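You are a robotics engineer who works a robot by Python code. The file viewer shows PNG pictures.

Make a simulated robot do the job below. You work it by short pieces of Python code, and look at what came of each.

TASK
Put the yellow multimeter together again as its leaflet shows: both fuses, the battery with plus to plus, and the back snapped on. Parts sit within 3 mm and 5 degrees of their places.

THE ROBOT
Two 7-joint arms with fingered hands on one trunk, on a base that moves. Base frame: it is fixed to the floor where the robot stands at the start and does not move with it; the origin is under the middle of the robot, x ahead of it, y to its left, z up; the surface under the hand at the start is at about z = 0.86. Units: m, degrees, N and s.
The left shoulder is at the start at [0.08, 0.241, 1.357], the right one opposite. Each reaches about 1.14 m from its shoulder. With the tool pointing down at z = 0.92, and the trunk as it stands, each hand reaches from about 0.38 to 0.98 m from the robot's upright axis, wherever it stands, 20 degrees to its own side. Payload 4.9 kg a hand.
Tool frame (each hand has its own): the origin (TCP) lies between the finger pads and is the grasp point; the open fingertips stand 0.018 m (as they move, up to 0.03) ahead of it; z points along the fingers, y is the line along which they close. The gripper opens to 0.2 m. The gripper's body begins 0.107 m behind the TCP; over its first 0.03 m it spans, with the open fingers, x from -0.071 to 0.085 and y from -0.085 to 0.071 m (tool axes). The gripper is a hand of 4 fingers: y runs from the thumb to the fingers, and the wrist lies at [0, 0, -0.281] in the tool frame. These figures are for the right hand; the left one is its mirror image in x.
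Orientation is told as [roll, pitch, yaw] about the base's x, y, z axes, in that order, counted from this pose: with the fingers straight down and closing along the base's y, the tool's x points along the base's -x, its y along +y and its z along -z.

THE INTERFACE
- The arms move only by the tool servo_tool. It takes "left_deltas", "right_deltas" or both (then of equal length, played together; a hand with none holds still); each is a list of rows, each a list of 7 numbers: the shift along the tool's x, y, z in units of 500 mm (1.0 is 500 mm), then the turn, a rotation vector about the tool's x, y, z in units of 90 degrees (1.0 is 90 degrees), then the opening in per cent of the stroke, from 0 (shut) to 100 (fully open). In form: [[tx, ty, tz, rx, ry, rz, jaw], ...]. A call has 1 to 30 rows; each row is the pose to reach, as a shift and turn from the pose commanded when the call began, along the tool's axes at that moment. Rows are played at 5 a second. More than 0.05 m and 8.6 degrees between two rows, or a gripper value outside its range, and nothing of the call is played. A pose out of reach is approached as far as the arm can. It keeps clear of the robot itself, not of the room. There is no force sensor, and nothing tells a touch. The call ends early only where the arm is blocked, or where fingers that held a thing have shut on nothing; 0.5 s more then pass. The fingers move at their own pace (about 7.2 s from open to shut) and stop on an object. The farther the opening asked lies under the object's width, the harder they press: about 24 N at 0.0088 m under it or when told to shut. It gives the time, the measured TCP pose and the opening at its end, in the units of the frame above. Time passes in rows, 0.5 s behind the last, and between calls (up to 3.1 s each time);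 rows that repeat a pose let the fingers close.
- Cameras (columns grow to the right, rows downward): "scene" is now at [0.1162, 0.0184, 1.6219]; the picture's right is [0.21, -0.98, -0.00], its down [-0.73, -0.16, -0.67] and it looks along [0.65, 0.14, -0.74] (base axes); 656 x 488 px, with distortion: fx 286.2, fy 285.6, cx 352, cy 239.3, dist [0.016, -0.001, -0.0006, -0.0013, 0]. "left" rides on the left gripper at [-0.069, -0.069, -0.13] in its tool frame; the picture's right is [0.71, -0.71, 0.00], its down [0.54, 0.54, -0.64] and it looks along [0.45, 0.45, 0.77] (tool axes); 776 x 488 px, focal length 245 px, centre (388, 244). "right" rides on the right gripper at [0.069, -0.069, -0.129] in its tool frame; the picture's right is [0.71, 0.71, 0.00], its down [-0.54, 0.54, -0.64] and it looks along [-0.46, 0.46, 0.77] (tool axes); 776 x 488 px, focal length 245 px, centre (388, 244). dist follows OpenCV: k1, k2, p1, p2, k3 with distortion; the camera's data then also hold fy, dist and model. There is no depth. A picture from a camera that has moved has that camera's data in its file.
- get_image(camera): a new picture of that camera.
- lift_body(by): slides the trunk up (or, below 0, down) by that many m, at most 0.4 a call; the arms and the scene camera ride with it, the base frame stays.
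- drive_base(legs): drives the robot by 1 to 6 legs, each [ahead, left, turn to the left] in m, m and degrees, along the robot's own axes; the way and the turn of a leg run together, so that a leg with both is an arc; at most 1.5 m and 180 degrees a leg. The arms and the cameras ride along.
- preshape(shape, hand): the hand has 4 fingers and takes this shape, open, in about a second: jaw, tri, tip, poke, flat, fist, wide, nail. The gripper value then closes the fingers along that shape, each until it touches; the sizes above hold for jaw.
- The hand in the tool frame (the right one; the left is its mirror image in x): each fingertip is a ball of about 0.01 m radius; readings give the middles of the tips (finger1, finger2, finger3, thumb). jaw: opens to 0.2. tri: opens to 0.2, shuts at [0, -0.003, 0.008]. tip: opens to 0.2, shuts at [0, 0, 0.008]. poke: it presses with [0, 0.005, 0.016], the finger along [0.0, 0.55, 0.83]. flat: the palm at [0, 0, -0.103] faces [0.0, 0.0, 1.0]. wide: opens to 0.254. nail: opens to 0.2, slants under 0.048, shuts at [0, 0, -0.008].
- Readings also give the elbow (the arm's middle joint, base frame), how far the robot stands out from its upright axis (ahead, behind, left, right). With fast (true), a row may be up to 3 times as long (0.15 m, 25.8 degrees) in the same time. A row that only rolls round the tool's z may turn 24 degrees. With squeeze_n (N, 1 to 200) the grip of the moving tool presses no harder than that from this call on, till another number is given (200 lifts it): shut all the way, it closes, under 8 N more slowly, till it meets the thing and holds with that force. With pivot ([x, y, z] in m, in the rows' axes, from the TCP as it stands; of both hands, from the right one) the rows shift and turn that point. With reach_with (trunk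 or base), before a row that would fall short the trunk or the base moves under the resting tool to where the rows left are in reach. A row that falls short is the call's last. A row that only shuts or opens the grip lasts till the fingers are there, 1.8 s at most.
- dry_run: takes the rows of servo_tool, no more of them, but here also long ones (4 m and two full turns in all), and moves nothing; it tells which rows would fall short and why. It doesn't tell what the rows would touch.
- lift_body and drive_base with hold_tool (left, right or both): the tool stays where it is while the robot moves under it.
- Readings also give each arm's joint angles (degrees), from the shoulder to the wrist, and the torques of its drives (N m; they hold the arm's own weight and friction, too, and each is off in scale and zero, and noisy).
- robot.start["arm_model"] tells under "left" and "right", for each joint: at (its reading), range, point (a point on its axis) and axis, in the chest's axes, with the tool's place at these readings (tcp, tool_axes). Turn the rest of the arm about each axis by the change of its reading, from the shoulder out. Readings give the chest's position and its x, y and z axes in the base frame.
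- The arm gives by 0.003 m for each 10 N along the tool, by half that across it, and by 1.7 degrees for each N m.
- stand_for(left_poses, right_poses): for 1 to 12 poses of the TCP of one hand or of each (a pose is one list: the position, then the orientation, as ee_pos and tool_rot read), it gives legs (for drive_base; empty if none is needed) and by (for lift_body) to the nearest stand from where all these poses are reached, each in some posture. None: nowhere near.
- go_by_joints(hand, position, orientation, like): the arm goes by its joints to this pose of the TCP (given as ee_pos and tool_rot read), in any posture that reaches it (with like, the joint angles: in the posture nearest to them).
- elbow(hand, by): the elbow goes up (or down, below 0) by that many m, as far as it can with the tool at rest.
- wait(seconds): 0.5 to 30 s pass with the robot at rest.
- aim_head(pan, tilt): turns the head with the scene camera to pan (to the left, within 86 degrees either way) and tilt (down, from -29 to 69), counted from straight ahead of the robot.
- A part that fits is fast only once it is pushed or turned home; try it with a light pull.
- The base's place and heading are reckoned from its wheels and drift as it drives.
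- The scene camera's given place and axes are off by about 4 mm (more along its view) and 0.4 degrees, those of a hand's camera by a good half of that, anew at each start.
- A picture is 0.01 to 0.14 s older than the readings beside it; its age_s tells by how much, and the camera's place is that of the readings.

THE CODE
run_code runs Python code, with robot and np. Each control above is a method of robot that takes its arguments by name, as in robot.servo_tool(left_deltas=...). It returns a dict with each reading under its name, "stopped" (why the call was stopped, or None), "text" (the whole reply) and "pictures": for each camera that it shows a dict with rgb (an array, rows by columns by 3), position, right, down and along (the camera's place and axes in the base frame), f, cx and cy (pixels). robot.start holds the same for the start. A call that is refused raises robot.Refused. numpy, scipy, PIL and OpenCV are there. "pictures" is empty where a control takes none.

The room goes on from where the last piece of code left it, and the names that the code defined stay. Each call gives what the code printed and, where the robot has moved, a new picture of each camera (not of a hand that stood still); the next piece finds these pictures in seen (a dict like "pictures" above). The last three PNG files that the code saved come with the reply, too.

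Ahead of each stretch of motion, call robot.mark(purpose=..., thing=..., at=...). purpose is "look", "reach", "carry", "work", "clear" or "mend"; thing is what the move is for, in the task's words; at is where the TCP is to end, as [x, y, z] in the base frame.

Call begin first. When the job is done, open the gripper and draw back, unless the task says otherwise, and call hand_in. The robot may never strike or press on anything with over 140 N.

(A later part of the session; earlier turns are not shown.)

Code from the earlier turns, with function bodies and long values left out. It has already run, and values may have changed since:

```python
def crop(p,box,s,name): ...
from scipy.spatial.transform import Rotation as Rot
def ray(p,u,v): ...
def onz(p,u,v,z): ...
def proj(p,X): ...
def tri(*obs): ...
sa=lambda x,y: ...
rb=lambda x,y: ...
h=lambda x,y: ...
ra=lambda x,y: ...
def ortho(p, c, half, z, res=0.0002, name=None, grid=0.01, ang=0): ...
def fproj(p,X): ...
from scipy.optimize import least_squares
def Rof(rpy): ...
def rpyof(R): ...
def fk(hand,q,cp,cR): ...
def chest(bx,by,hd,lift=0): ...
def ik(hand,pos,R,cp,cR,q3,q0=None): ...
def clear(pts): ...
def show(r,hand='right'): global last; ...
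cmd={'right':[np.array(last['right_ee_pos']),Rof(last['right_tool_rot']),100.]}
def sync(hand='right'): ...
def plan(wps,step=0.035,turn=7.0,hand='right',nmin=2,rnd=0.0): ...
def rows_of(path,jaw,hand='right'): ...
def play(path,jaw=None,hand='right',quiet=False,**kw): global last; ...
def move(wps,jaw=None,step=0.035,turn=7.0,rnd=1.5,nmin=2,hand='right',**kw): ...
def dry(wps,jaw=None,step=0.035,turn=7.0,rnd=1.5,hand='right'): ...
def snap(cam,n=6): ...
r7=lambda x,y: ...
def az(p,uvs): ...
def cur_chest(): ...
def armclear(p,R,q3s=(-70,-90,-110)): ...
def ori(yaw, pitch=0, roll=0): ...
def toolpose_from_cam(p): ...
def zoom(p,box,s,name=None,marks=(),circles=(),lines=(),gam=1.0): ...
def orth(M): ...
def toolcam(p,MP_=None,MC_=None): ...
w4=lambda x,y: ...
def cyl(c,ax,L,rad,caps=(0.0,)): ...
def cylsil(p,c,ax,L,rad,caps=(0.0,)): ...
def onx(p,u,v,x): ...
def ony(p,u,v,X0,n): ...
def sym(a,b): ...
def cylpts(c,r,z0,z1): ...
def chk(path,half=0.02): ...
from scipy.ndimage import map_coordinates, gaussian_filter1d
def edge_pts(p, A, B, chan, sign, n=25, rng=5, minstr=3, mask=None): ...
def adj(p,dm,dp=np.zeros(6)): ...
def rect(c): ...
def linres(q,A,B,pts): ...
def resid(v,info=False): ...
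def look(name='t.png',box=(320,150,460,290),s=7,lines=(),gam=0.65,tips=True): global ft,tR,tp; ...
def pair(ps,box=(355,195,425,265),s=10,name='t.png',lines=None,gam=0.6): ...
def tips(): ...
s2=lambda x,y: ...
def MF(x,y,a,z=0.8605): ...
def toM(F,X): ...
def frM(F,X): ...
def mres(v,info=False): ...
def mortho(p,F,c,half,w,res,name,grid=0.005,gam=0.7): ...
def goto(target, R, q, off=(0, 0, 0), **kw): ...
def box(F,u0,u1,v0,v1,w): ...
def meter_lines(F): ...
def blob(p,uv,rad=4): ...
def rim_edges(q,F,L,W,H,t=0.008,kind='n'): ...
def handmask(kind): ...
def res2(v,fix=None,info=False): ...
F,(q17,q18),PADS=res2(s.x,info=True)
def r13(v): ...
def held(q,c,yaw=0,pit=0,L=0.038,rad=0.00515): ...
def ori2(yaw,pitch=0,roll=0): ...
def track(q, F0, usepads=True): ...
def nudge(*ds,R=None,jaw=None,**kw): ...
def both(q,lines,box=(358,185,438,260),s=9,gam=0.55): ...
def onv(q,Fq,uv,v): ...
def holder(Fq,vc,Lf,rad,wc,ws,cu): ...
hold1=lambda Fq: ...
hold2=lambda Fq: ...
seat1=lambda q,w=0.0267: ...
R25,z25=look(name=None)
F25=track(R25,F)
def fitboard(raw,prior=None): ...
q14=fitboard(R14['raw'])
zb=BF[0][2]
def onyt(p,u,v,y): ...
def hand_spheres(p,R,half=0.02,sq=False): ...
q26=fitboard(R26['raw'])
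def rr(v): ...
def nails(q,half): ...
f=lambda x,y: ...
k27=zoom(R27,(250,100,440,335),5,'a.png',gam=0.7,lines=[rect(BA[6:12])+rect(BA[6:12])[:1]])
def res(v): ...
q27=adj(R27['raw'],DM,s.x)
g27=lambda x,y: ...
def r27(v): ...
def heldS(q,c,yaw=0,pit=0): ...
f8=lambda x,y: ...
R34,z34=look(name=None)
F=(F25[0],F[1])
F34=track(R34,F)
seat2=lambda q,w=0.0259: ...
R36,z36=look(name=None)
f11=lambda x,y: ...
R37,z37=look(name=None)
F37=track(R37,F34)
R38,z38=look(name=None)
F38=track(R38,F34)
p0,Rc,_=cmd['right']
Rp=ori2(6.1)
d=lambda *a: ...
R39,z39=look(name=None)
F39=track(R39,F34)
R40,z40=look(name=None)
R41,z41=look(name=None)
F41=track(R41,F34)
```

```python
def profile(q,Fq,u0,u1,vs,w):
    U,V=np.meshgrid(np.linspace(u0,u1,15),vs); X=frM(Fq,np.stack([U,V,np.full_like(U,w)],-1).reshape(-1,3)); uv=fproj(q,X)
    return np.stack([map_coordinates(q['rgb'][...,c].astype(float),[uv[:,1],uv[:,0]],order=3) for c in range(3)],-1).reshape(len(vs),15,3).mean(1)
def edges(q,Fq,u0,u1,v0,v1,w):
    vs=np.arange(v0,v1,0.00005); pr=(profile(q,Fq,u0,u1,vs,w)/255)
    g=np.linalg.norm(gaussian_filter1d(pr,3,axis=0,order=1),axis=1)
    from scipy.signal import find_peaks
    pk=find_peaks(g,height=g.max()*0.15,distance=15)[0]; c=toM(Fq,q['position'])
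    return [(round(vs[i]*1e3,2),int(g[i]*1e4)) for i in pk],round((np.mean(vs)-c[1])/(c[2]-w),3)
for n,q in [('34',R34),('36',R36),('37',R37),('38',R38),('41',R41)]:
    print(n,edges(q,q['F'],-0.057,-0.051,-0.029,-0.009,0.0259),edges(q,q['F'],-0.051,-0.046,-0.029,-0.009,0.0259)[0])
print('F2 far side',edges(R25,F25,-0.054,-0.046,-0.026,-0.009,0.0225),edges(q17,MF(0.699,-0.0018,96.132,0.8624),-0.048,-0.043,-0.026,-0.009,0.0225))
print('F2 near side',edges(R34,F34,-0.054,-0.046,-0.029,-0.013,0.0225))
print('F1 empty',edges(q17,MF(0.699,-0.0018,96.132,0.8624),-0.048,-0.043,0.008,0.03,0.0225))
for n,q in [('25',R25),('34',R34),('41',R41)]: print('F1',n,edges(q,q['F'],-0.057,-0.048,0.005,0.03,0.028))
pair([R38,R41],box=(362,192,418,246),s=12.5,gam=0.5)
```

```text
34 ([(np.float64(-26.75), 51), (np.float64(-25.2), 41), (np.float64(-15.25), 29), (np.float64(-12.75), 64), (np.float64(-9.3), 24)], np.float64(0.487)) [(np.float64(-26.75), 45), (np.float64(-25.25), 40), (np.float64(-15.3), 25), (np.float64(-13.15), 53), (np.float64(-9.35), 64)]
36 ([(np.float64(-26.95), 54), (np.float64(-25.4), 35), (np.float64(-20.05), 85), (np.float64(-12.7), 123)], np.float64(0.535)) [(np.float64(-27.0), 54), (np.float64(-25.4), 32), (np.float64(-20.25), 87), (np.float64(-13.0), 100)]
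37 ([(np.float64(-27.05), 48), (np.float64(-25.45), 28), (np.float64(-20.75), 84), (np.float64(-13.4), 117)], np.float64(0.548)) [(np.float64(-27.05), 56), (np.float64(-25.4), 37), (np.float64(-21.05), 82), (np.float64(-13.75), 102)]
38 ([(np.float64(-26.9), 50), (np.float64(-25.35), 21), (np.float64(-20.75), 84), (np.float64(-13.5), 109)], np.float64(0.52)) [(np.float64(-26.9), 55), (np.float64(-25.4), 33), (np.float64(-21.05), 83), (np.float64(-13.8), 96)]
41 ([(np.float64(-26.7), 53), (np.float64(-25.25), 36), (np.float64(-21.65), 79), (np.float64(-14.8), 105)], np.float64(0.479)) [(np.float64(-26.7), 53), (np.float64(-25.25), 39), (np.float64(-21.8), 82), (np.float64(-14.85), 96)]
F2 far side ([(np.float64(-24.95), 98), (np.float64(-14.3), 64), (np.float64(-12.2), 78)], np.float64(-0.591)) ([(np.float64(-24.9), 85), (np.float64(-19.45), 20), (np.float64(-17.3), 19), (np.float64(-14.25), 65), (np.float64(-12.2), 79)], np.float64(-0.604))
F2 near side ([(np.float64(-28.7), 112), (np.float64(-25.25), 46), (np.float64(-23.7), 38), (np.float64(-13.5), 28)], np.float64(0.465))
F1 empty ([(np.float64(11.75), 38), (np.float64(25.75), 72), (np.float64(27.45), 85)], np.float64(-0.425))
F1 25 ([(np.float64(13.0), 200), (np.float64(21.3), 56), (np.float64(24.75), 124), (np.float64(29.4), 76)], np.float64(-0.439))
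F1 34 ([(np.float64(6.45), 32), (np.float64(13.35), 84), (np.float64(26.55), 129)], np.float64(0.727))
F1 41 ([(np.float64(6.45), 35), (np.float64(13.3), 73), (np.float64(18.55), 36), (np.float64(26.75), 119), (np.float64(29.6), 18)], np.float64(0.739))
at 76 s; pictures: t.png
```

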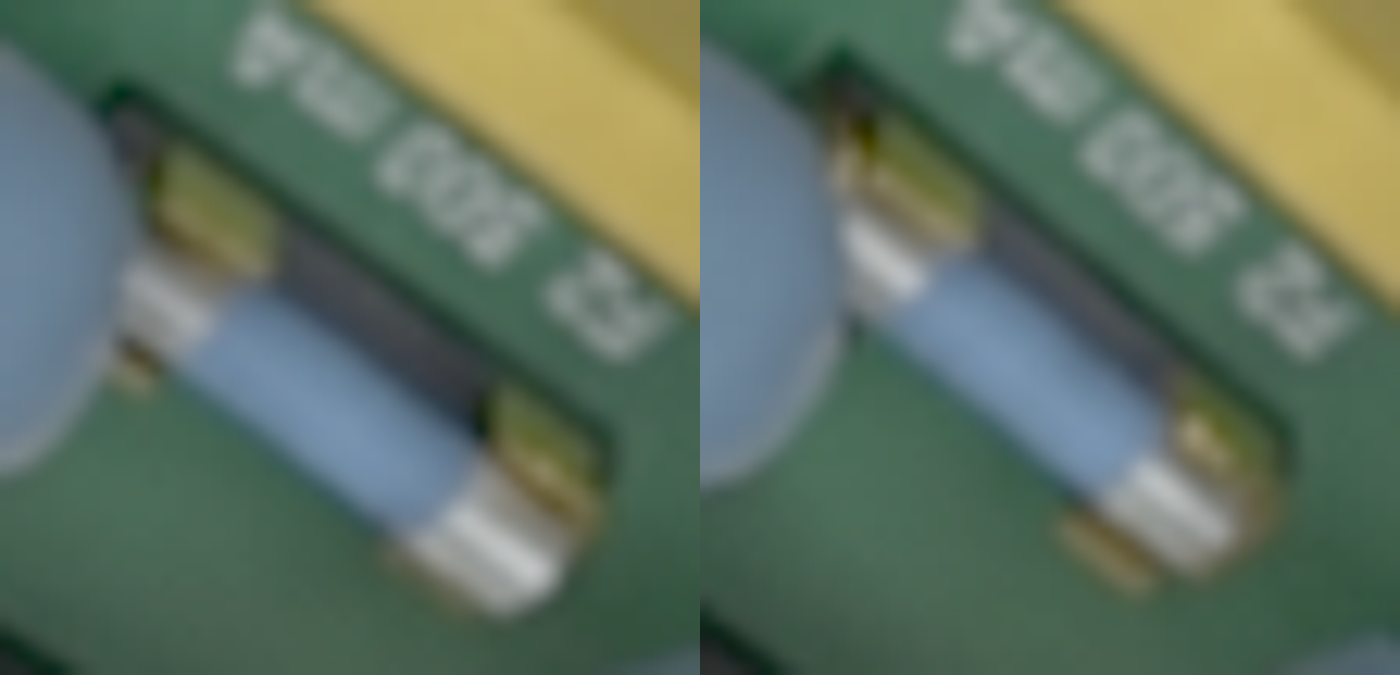

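```python
b14=zoom(q14,(250,20,400,140),8,'a.png',gam=0.7)
ortho(q14,(1.018,0.30),(0.03,0.035),zb+0.017,res=0.00007,name='b.png',grid=0.005,ang=-38)
mortho(R41,F41,(0.047,0),(0.035,0.022),0.026,0.00006,'c.png',0.005,gam=0.55)
print('plus',tri((q14,366,69),(q27,*k27(231,893)),(q26,319,232)))
```

```text
plus (array([1.0137, 0.285 , 0.8865]), [0.0003, 0.0006, 0.0008])
at 76 s; pictures: a.png, b.png, c.png
```

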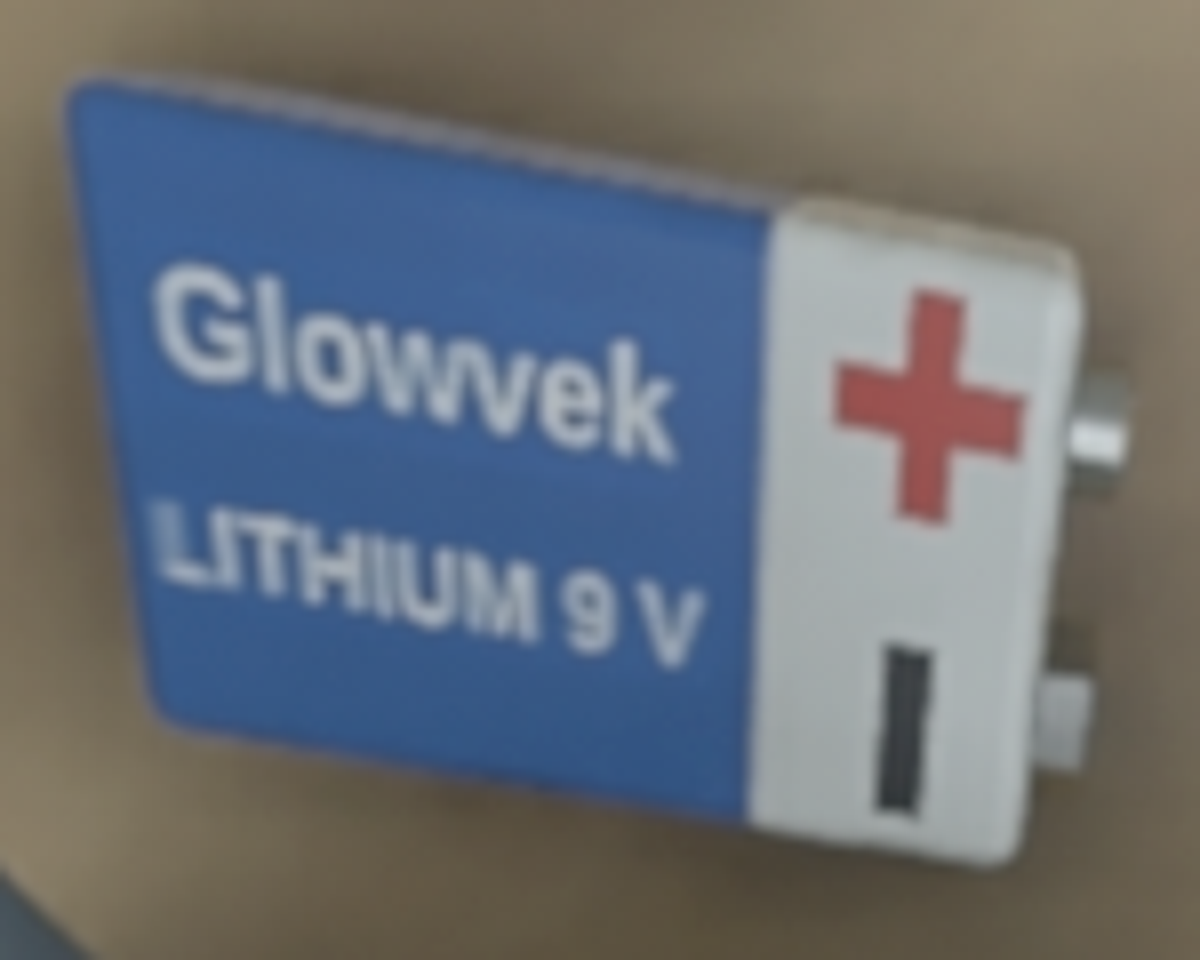

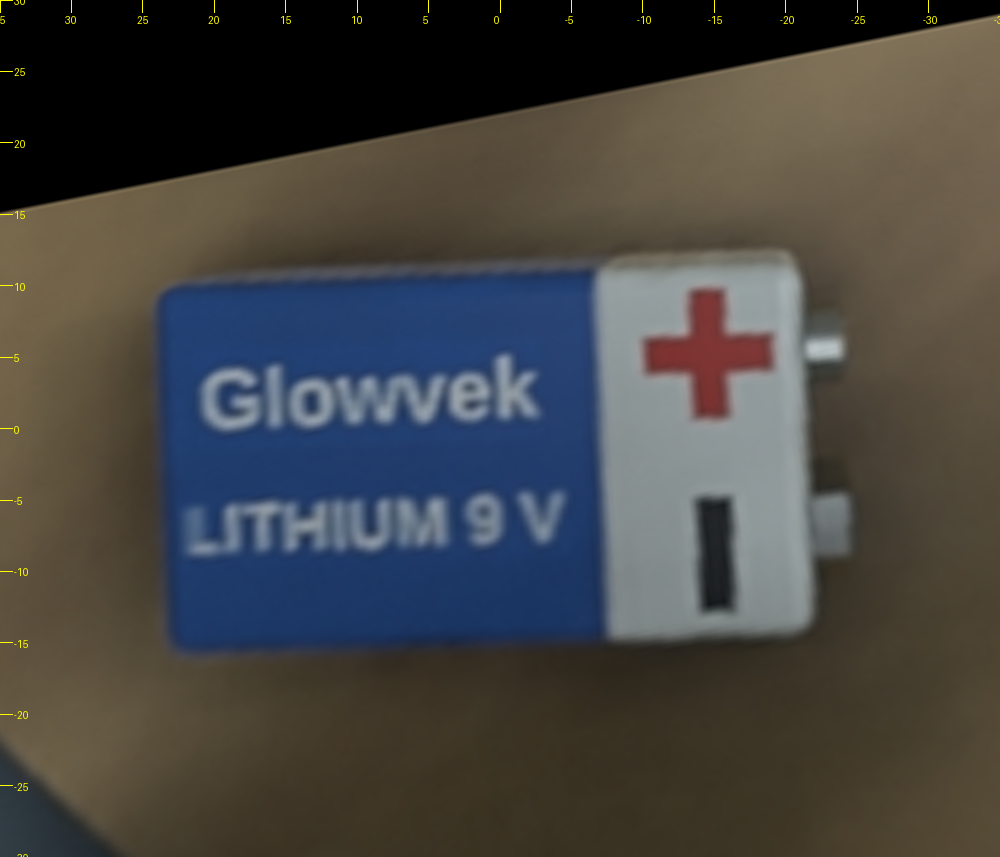

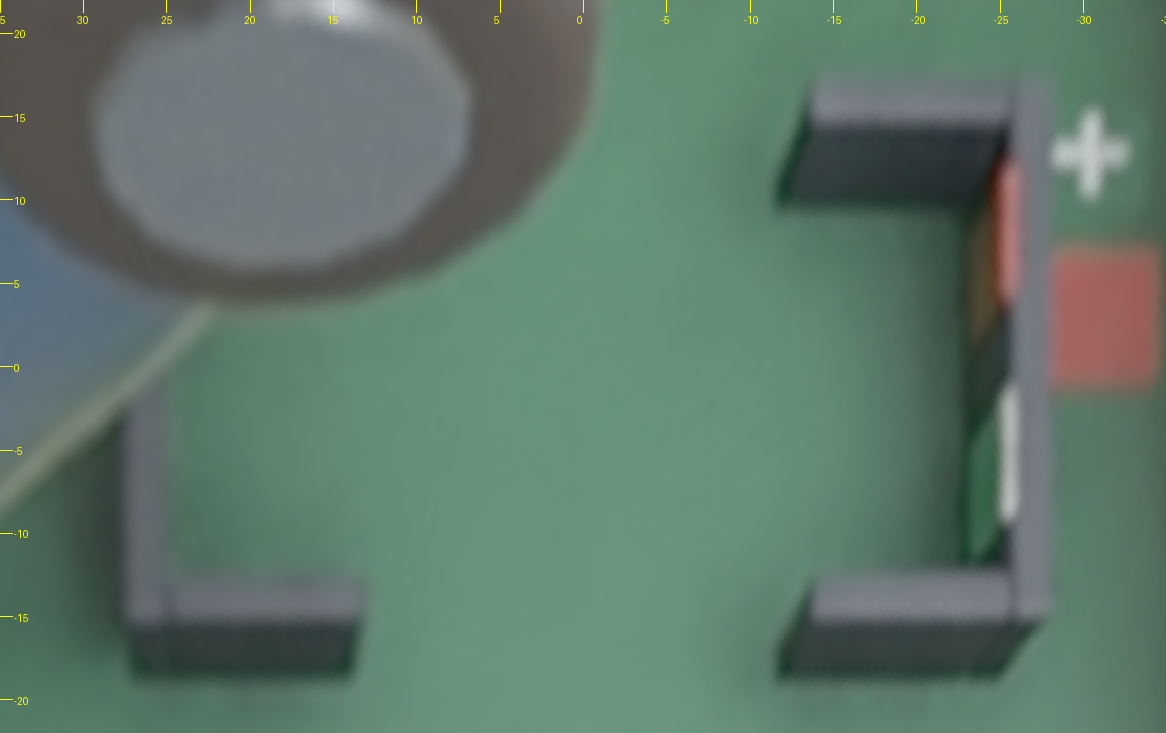

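```python
bat=np.array([1.0173,0.3019,zb+0.0175])
robot.mark(purpose='reach',thing='battery',at=(bat-[0,0,0.0105]).tolist())
SQ=False; Rg=ori2(53.8,-3.5,0)
W=[([0.68,0.046,0.955],ori2(6)),([0.73,0.045,0.982],ori2(10)),([0.89,0.06,0.985],ori2(35,-1)),([0.975,0.17,0.98],ori2(52,-3)),([1.017,0.295,0.955],Rg),([1.018,0.301,0.905],Rg)]
path=plan(W,0.035,7,rnd=1.2); print(len(path),chk(path,0.029))
SQ=True; print(chk([(bat-[0,0,0.0105],Rg)],0.029)); armclear(bat-[0,0,0.0105],Rg,(-115,))
r=play(path,jaw=19)
def boxl(c,R,h):
    c=np.array(c); P_=[[c+R@[sx*h[0],sy*h[1],z] for sx,sy in [(-1,-1),(1,-1),(1,1),(-1,1),(-1,-1)]] for z in (0,h[2])]
    return P_+[[P_[0][i],P_[1][i]] for i in range(4)]
R42,z42=look(box=(335,165,450,285),s=8,lines=boxl(bat,ori2(53.8),(0.02265,0.01325,0.0175)))
```

```text
19 {'face': (0.0601, 12), 'strut': (0.0886, 18), 'mount': (0.0714, 18), 'tube': (0.0362, 12), 'plug': (0.0169, 13), 'wall': (0.0364, 18)}
{'face': (0.111, 0), 'strut': (0.08, 0), 'mount': (0.0573, 0), 'tube': (0.0602, 0), 'plug': (0.0804, 0), 'wall': (0.0371, 0)}
[   9.   84. -115.   43.  104.  -65.  -81.] 0.0 elbow [ 0.79 -0.04  1.29] axis clearance 0.119
t 81.1 stopped None
  ee_pos [1.0154, 0.3024, 0.9061]
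  tool_rot [-0.2, -3.4, 53.9]
  width 0.0378
  fingertips [[0.1456, 0.0003, -0.0125], [-0.0004, 0.0286, -0.0075], [-0.1442, 0.0, -0.0116], [0.0005, -0.0299, -0.0085]]
  joint angles [12.5, 86.9, -111.8, 50.7, 100.6, -67.7, -77.0]
  joint torques [-0.33, 43.23, 12.14, -2.42, -0.18, 0.33, 0.04]
  elbow [0.8063, -0.0612, 1.3169]
  base [0.2022, -0.061, 29.7] chest [0.2084, -0.0546, 1.3543]
cam tcp [1.0164 0.2984 0.9068] [-0.2824 -3.2752 53.8657] cmd [1.018 0.301 0.905] [ 0.  -3.5 53.8]
at 81 s; pictures: scene, right, t.png
```

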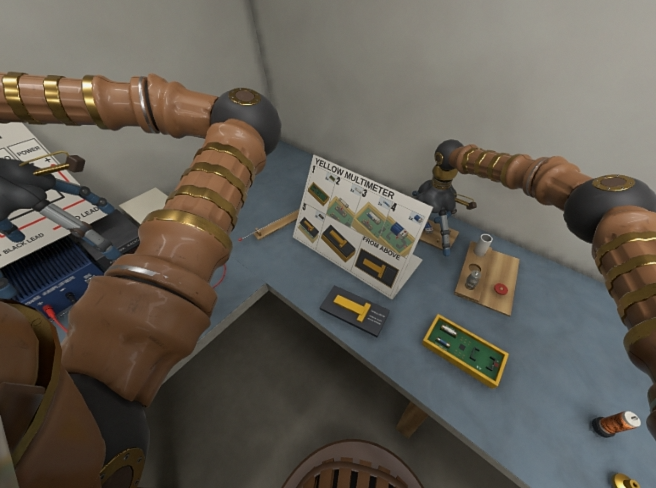

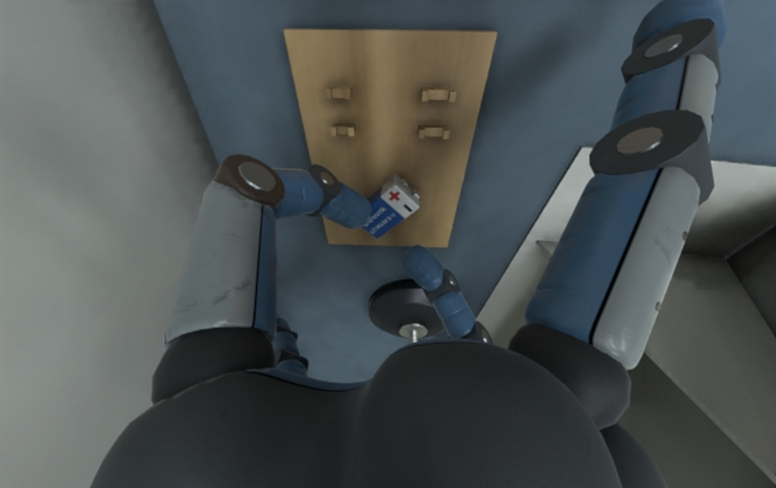

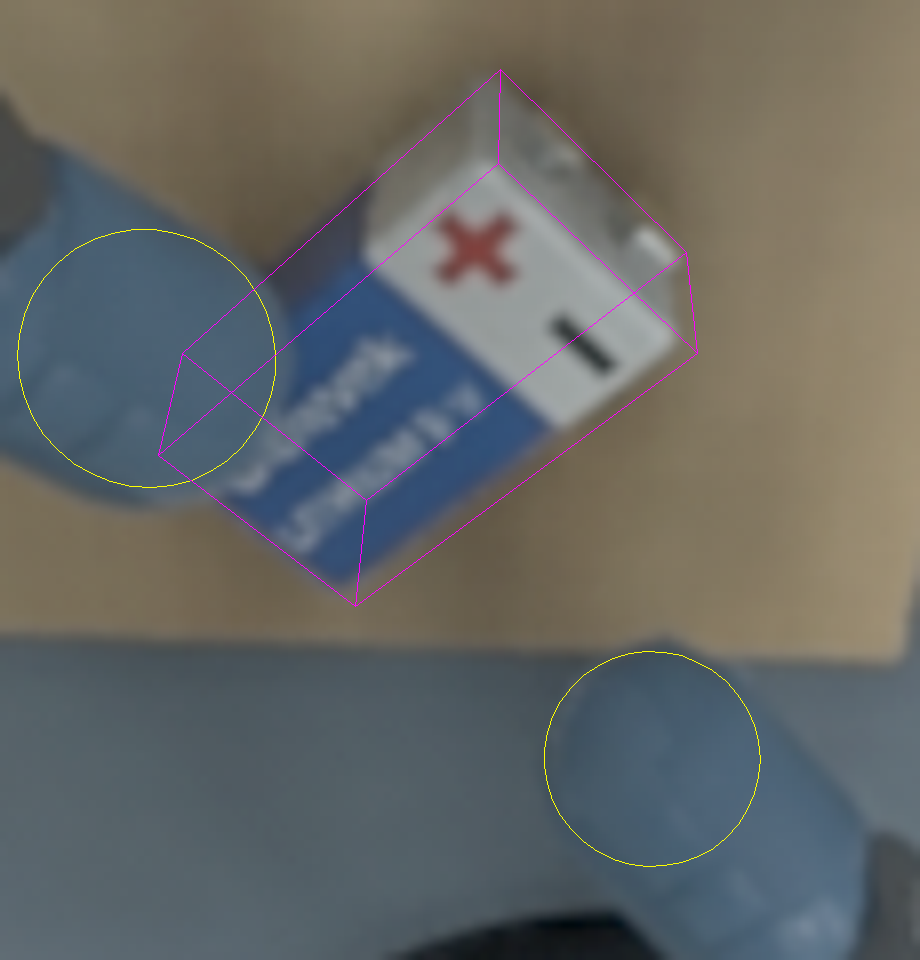

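```python
q42=fitboard(R42['raw']); q42['cmd']=R42['cmd']
pl=onz(q42,*z42(476,249),bat[2]); print('plus',pl, ori2(53.8).T@(pl-bat))
p=goto(bat-[0,0,0.003],Rg,q42,(-0.0008,0.0005,-0.008)); print(p)
r=play([(p+[0,0,0.022],Rg),(p+[0,0,0.008],Rg),(p,Rg),(p,Rg),(p+[0,0,0.004],Rg),(p+[0,0,0.014],Rg)],jaw=[19,19,19,8,8,8],squeeze_n=5)
HT=np.array([-0.0008,0.0005,-0.011]); RB=Rg.T@ori2(53.8)
heldB=lambda q,HT,RB:boxl(q['tp']+q['tR']@HT,q['tR']@RB,(0.02265,0.01325,0.0175))
R43,z43=look(name=None); both(R43,heldB(R43,HT,RB),box=(335,185,440,285),s=6.8)
```

```text
board fit [50, 22, 0, 50] [-1.5488  1.5367 -0.8048] [ 0.042   0.0309 -0.1022] 0.13 | tcp on board [-1.7938 25.9867 38.3132]
plus [1.0135 0.2854 0.8852] [ 0.0155 -0.0067  0.    ]
[1.0207 0.3025 0.8732]
t 84.0 stopped None
  ee_pos [1.0185, 0.302, 0.8876]
  tool_rot [-0.2, -3.4, 53.9]
  width 0.0246
  fingertips [[0.1238, -0.0004, 0.0014], [0.0001, 0.0208, -0.0088], [-0.1326, 0.0003, -0.002], [-0.0003, -0.0215, -0.009]]
  joint angles [11.1, 85.1, -112.2, 47.3, 100.8, -66.9, -78.7]
  joint torques [-0.22, 43.52, 10.83, -3.02, -0.29, 0.36, 0.04]
  elbow [0.8016, -0.0523, 1.3028]
  base [0.2022, -0.0611, 29.7] chest [0.2076, -0.0557, 1.3569]
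cam tcp [1.0188 0.3018 0.8881] [-0.1484 -3.3818 53.8909] cmd [1.0207 0.3025 0.8872] [ 0.  -3.5 53.8]
at 84 s; pictures: scene, right, t.png
```

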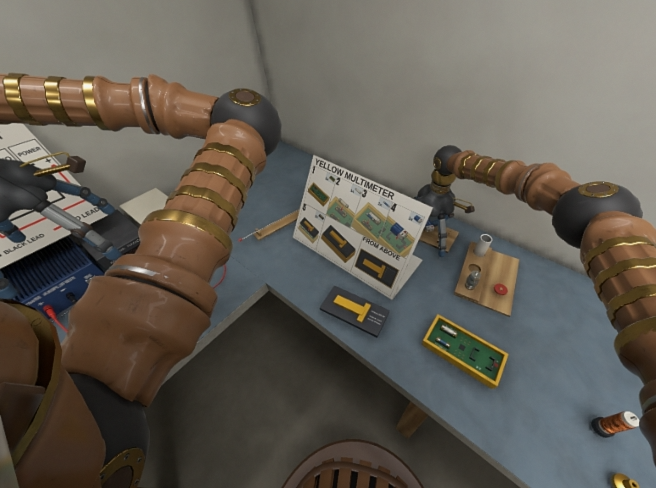

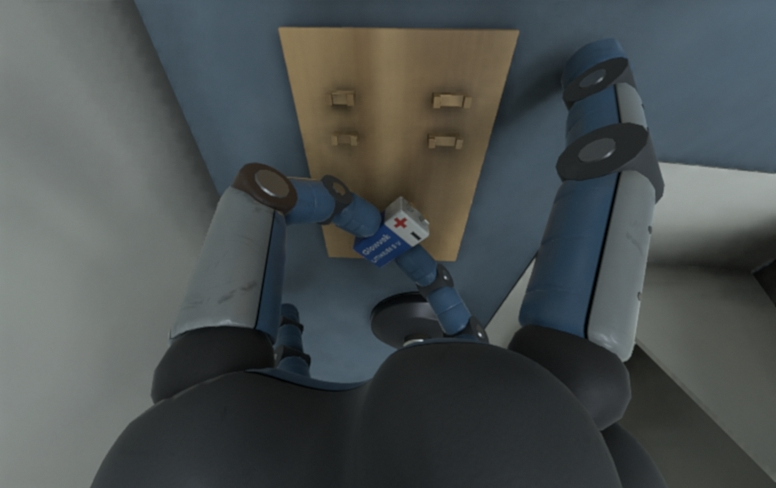

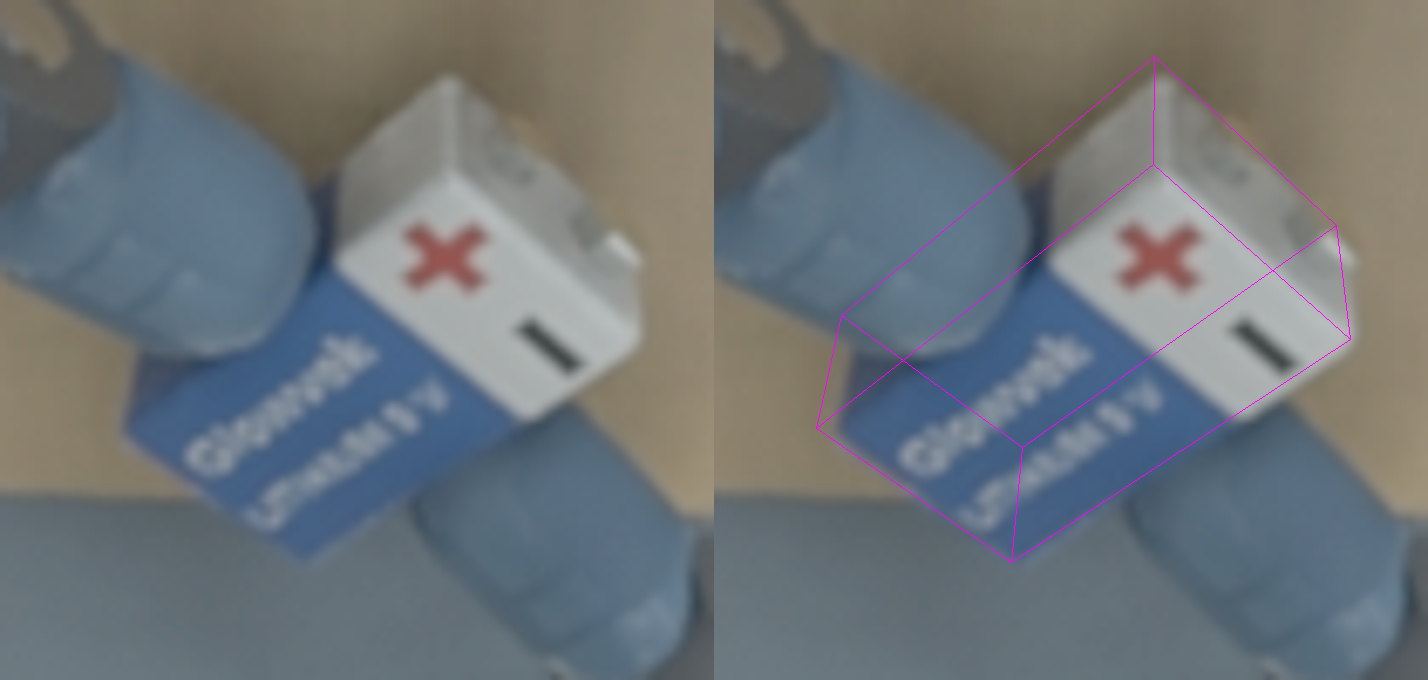

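```python
robot.mark(purpose='carry',thing='battery',at=frM(F,[0.045,0,0.0255]).tolist())
Rp=ori2(96.2,-4,0); pc=frM(F,[0.046,0,0.052])
W=[([1.015,0.295,0.94],Rg),([0.98,0.2,0.99],ori2(62,-4)),([0.90,0.04,0.99],ori2(80,-4)),([0.77,-0.04,0.98],Rp),(pc+[0.005,0,0.035],Rp),(pc,Rp)]
path=plan(W,0.03,6,rnd=1.2); print(len(path),chk(path,0.022)); armclear(pc-[0,0,0.03],Rp,(-120,))
r=play(path,jaw=8)
R44,z44=look(name=None); F44=track(R44,F)
def cradle(Fq,w=0.027): return box(Fq,0.022,0.0718,-0.0136,0.0136,w)+box(Fq,0.0195,0.0743,-0.0161,0.0161,w)
HT=np.array([-0.0006,0.0016,-0.0115])
both(R44,heldB(R44,HT,RB)+cradle(F44),box=(335,175,440,285),s=6.8)
zoom(R44,(295,235,375,315),12,'a.png',gam=0.6,lines=seat2(R44,0.0265)+hold2(F44))
```

```text
22 {'face': (0.0549, 5), 'strut': (0.0903, 3), 'mount': (0.0739, 0), 'tube': (0.0503, 7), 'plug': (0.015, 6), 'wall': (0.0353, 0)}
[  64.   86. -120.  136.   64.  -69.  -80.] 0.0 elbow [ 0.78 -0.45  1.3 ] axis clearance 0.34
t 88.9 stopped None
  ee_pos [0.7042, -0.0505, 0.9149]
  tool_rot [0.1, -3.9, 96.1]
  width 0.0246
  fingertips [[0.1209, -0.0006, 0.0035], [0.0001, 0.0208, -0.0088], [-0.123, 0.0001, 0.003], [-0.0003, -0.0215, -0.009]]
  joint angles [58.9, 99.7, -123.1, 138.5, 69.1, -57.3, -73.9]
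  joint torques [1.2, 24.79, 11.05, 3.15, -0.3, 0.34, 0.05]
  elbow [0.794, -0.4186, 1.4109]
  base [0.2022, -0.0611, 29.7] chest [0.2072, -0.0571, 1.356]
cam tcp [ 0.7053 -0.0512  0.9157] [ 0.1131 -4.0417 96.076 ] cmd [ 0.7047 -0.0499  0.9145] [ 0.  -4.  96.2]
track shift [-0.1308  0.8967  1.7365] [ 0.0336 -0.2353  0.1343] n 199 pads 1 med 0.35 | tcp in meter [48.213   0.5313 51.5243]
at 89 s; pictures: scene, right, t.png, a.png
```

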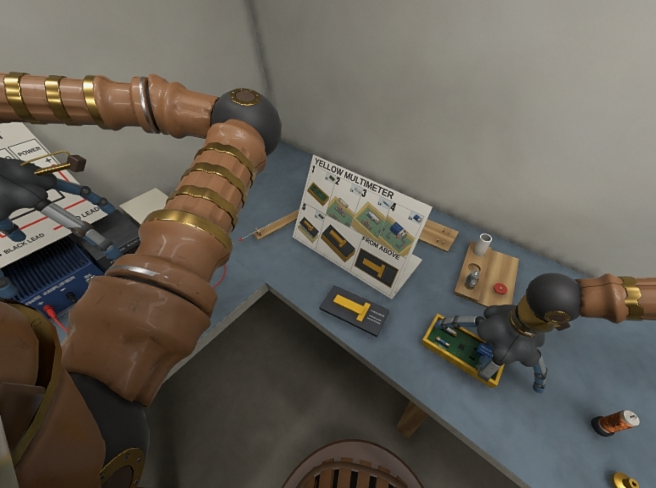

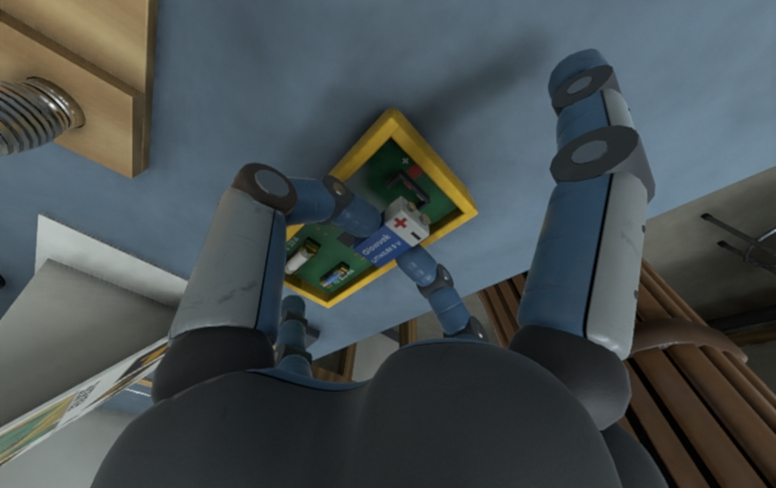

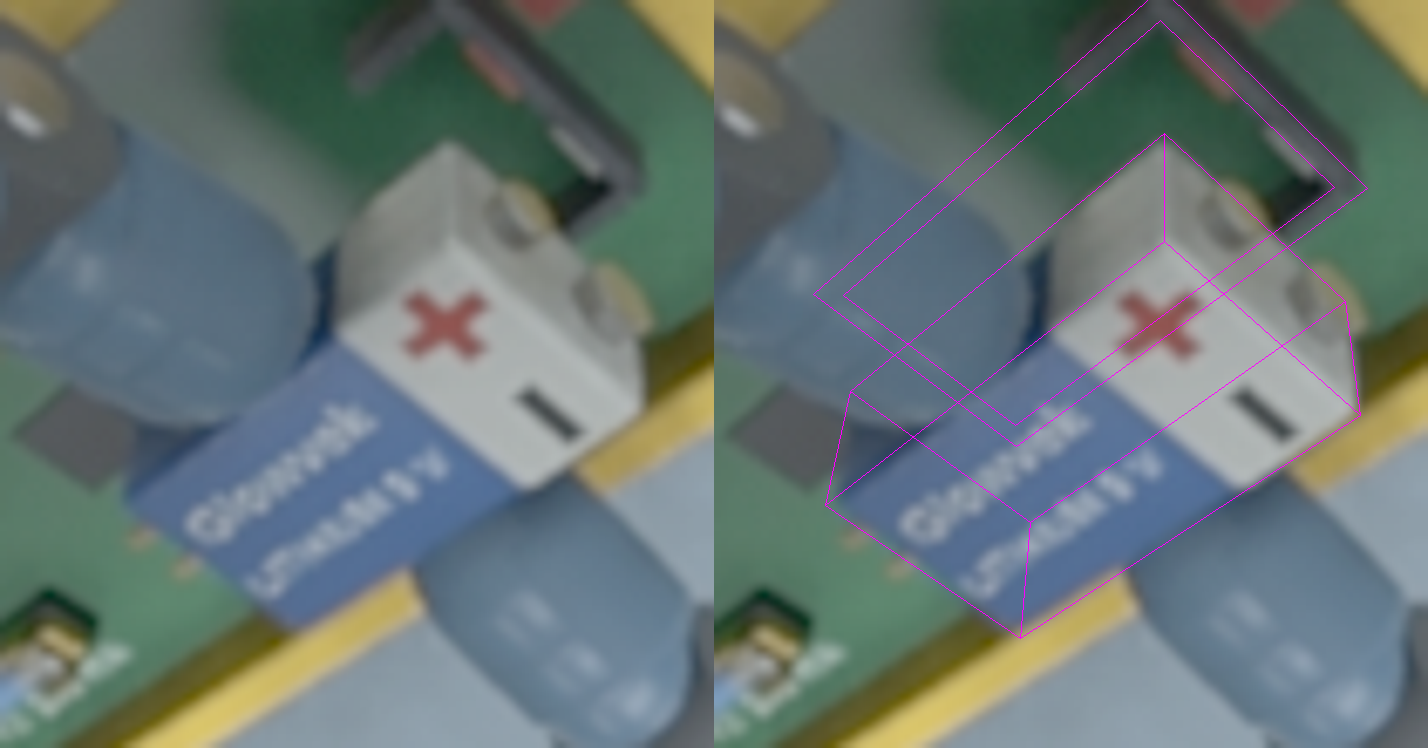

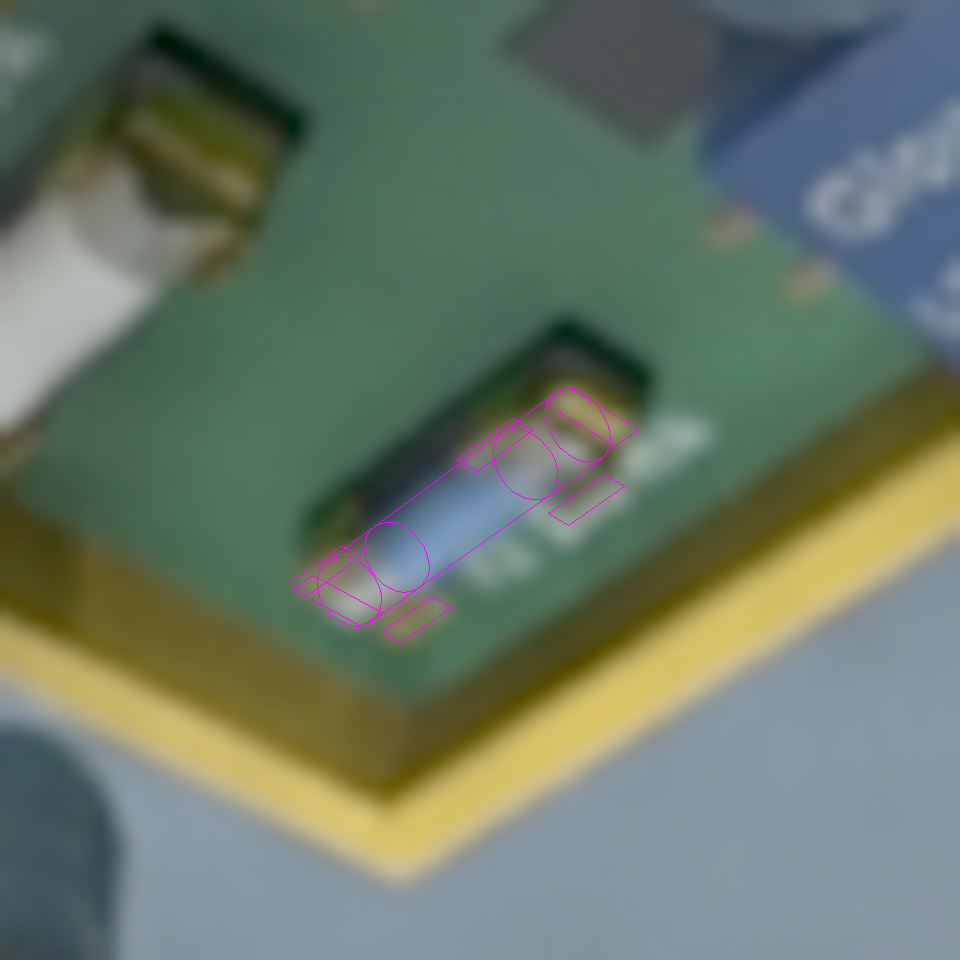

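```python
F17=MF(0.699,-0.0018,96.132,0.8624)
def uedges(q,Fq,v0,v1,u0,u1,w):
    Fs=(Fq[0],Fq[1]@np.array([[0,1,0],[1,0,0],[0,0,1.]])); return edges(q,Fs,v0,v1,u0,u1,w)
pp=lambda e:([(float(a),b) for a,b in e[0]],float(e[1]))
for n,q,Fq in [('17',q17,F17),('25',R25,F25),('41',R41,F41),('34',R34,F34)]:
    print(n,'v',pp(edges(q,Fq,0.063,0.068,-0.021,0.021,0.027)))
    print(n,'u right',pp(uedges(q,Fq,-0.008,-0.005,0.066,0.078,0.027)),'left',pp(uedges(q,Fq,-0.010,-0.005,0.015,0.027,0.027)))
# battery top texture from q14
Rb0=ori2(53.8); gx,gy=np.meshgrid(np.linspace(-0.021,0.021,85),np.linspace(-0.0118,0.0118,48)); G=np.stack([gx.ravel(),gy.ravel(),0*gx.ravel()],1)
from scipy.ndimage import gaussian_filter
def samp(q,X,sig=0):
    uv=fproj(q,X); return np.stack([map_coordinates(gaussian_filter(q['rgb'][...,c].astype(float),sig) if sig else q['rgb'][...,c].astype(float),[uv[:,1],uv[:,0]],order=1) for c in range(3)],1)
ref=samp(q14,bat+G@Rb0.T,1.2)
def fitbat(q,HT0,RB0):
    def res(v):
        Rr_=Rot.from_rotvec(v[3:]*0.02).as_matrix()@RB0; I=samp(q,q['tp']+(HT0+v[:3]*1e-3+G@Rr_.T)@q['tR'].T); out=[]
        for c in range(3):
            A=np.c_[ref[:,c],np.ones(len(G)),G[:,0]*50,G[:,1]*50]; out.append(I[:,c]-A@np.linalg.lstsq(A,I[:,c],rcond=None)[0])
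        return np.concatenate(out)
    s=least_squares(res,np.zeros(6)+0.01,diff_step=None,jac='3-point',loss='soft_l1',f_scale=4)
    return HT0+s.x[:3]*1e-3,Rot.from_rotvec(s.x[3:]*0.02).as_matrix()@RB0
for q in (R43,R44):
    h_,r_=fitbat(q,HT,RB); print(h_*1e3,Rot.from_matrix(r_).as_rotvec(degrees=True))
HT,RB=h_,r_
def batm(q): return toM(q['F'],q['tp']+q['tR']@HT)*1e3,Rot.from_matrix(q['F'][1].T@q['tR']@RB@np.diag([1,-1,-1.])).as_rotvec(degrees=True)
print(batm(R44))
```

```text
17 v ([(-15.9, 23), (-13.5, 141), (-9.3, 103), (14.0, 29), (16.15, 159), (19.25, 149)], -0.53)
17 u right ([(70.0, 72), (71.3, 460), (72.7, 345)], 0.239) left ([(15.6, 11), (19.9, 41), (21.8, 71)], -0.016)
25 v ([(-13.55, 143), (-9.45, 104), (16.05, 142), (19.1, 145)], -0.52)
25 u right ([(71.25, 490), (72.7, 391)], 0.204) left ([(15.7, 13), (19.85, 48), (21.75, 66), (26.3, 10)], -0.038)
41 v ([(-19.4, 126), (-15.6, 176), (-13.0, 83), (8.6, 68), (13.95, 145), (15.5, 29)], 0.614)
41 u right ([(70.0, 72), (71.8, 438), (72.7, 313), (74.8, 73)], 0.362) left ([(15.6, 34), (16.6, 26), (19.6, 92), (22.15, 21)], 0.01)
34 v ([(-19.4, 111), (-15.65, 157), (-13.0, 72), (8.75, 62), (13.9, 124), (15.6, 27)], 0.611)
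34 u right ([(69.2, 56), (70.05, 59), (71.65, 378), (72.7, 256), (74.75, 67)], 0.35) left ([(15.3, 20), (19.6, 76), (22.25, 25)], 0.027)
[ -0.2977   0.9924 -11.8349] [-0.3207  2.7497  0.3666]
[ -0.0626   0.7768 -12.2131] [-0.1593  2.888   0.4084]
(array([49.0073, -0.1735, 63.7161]), array([-0.522 ,  1.1446, -0.5883]))
at 89 s; pictures: none, as the robot has not moved
```

```python
def aim_bat(q,u,v,w,pitch=0.9):
    Fq=q['F']; Rw=Fq[1]@Rot.from_euler('y',pitch,degrees=True).as_matrix()@np.diag([1,-1,-1.]); Rt_=Rw@RB.T
    tcp=frM(Fq,[u,v,w])-Rt_@(HT+RB@[0,0,0.0175])
    return tcp+q['cmd'][0]-q['tp'],Rt_@q['tR'].T@q['cmd'][1]
def batm(q): return toM(q['F'],q['tp']+q['tR']@(HT+RB@[0,0,0.0175]))*1e3,Rot.from_matrix(q['F'][1].T@q['tR']@RB@np.diag([1,-1,-1.])).as_rotvec(degrees=True)
p,Rp=aim_bat(R44,0.0451,0.00025,0.029); print(p,rpyof(Rp))
r=play([(p+[0,-0.001,0.011],Rp),(p+[0,0,0.003],Rp),(p,Rp)],jaw=8)
R45,z45=look(name=None); F45=track(R45,F44); HT,RB=fitbat(R45,HT,RB); print(batm(R45))
both(R45,heldB(R45,HT,RB)+cradle(F45),box=(335,175,440,285),s=6.8)
```

```text
[ 0.7049 -0.0463  0.8973] [-0.5269 -3.7508 96.8187]
t 90.6 stopped None
  ee_pos [0.7042, -0.0457, 0.8974]
  tool_rot [-0.8, -3.5, 97.1]
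  width 0.0246
  fingertips [[0.1209, -0.0006, 0.0035], [0.0001, 0.0208, -0.0088], [-0.123, 0.0001, 0.003], [-0.0003, -0.0215, -0.009]]
  joint angles [57.4, 97.7, -124.8, 137.5, 65.9, -58.1, -72.8]
  joint torques [-0.48, 25.38, 11.26, 3.38, -0.17, 0.15, 0.06]
  elbow [0.8013, -0.4064, 1.3913]
  base [0.2022, -0.0611, 29.7] chest [0.207, -0.0572, 1.3559]
cam tcp [ 0.7048 -0.0465  0.8975] [-0.7159 -3.4894 97.066 ] cmd [ 0.7049 -0.0463  0.8973] [-0.5269 -3.7508 96.8187]
track shift [-0.043   0.107  -0.9105] [-0.2199 -0.3171  0.1061] n 202 pads 4 med 0.33 | tcp in meter [43.8     0.6038 34.0058]
(array([44.4076, -0.1974, 28.8503]), array([-0.2512,  0.7683,  0.3606]))
at 91 s; pictures: scene, right, t.png
```

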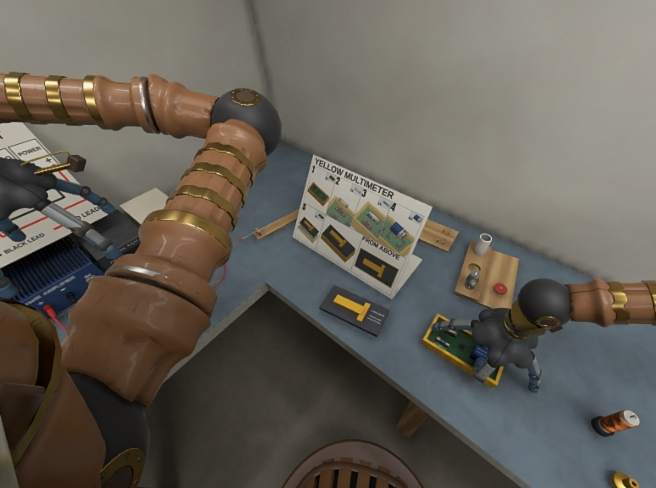

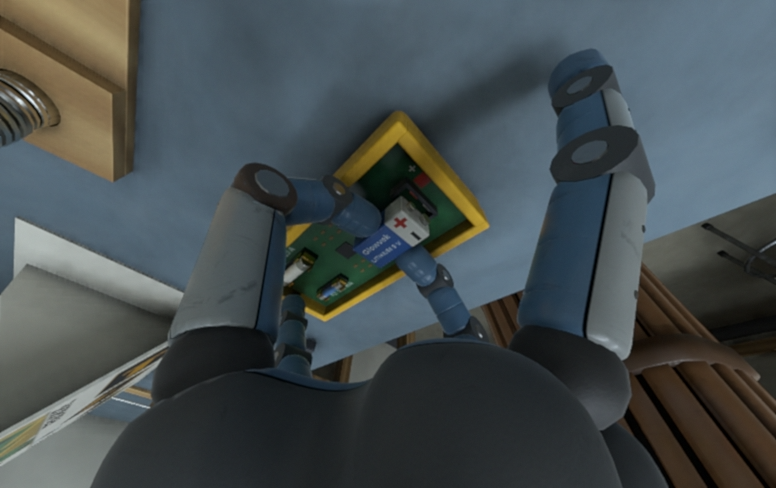

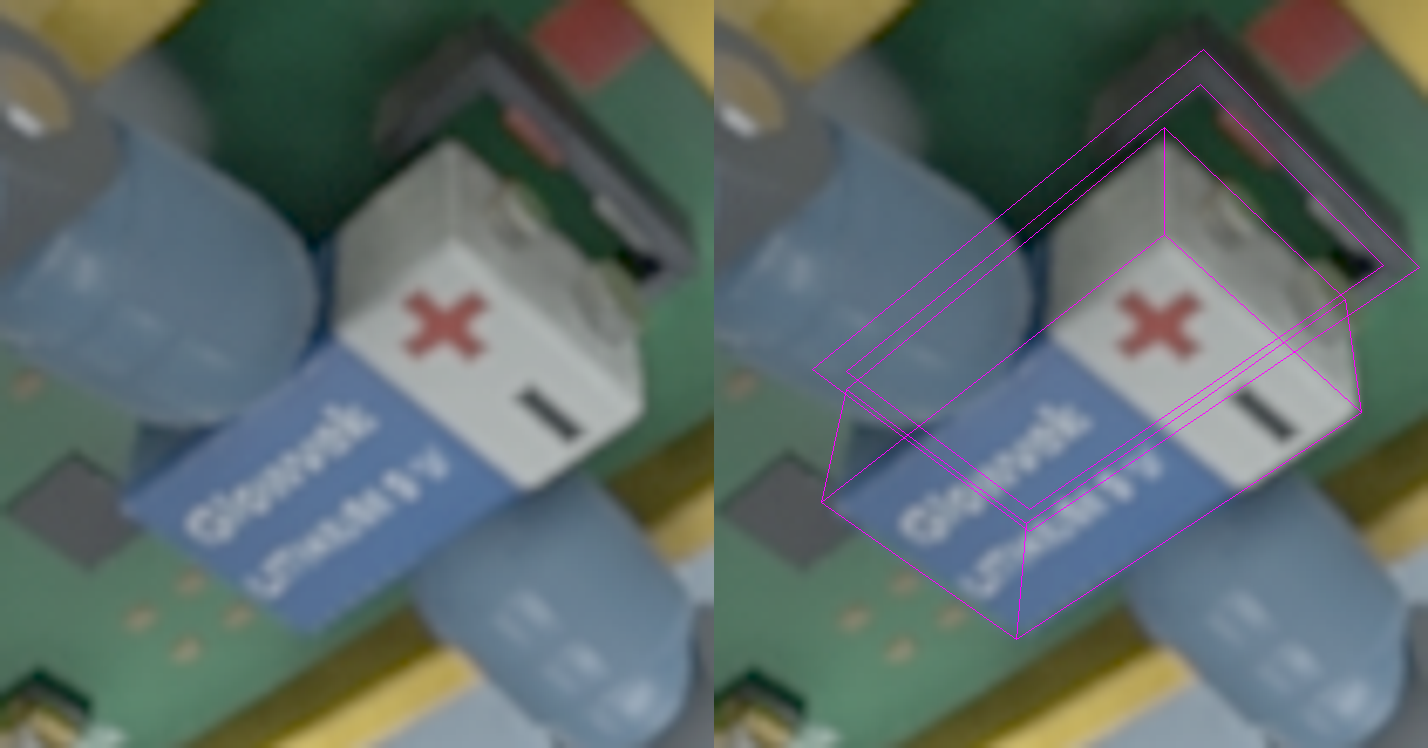

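```python
path=[aim_bat(R45,u,0.0004,w,1.3) for u,w in [(0.0462,0.028),(0.046,0.0255),(0.0452,0.0235)]]
r=play(path,jaw=8)
R46,z46=look(name=None); F46=track(R46,F44); HT,RB=fitbat(R46,HT,RB); print(batm(R46),HT*1e3)
both(R46,heldB(R46,HT,RB)+cradle(F46),box=(335,175,440,285),s=6.8)
```

```text
t 91.5 stopped None
  ee_pos [0.7032, -0.0455, 0.8934]
  tool_rot [-0.8, -4.2, 96.5]
  width 0.0247
  fingertips [[0.1209, -0.0006, 0.0035], [0.0001, 0.0208, -0.0088], [-0.123, 0.0001, 0.003], [-0.0003, -0.0215, -0.009]]
  joint angles [58.1, 97.1, -125.2, 137.4, 64.8, -57.6, -72.6]
  joint torques [0.07, 25.9, 10.7, 3.97, -0.11, -0.03, 0.05]
  elbow [0.801, -0.4156, 1.3863]
  base [0.2022, -0.061, 29.7] chest [0.207, -0.0569, 1.3559]
cam tcp [ 0.7047 -0.0461  0.8944] [-0.8594 -4.2188 96.4689] cmd [ 0.7057 -0.0471  0.8919] [-0.7787 -4.2846 96.4789]
track shift [-0.6826  1.2772 -0.1753] [-0.0953 -0.2599 -0.1105] n 205 pads 5 med 0.36 | tcp in meter [44.5095  1.225  30.2842]
(array([44.6399,  0.4852, 25.2393]), array([0.721 , 0.7575, 0.0553])) [ -0.5854   0.8806 -12.4495]
at 92 s; pictures: scene, right, t.png
```

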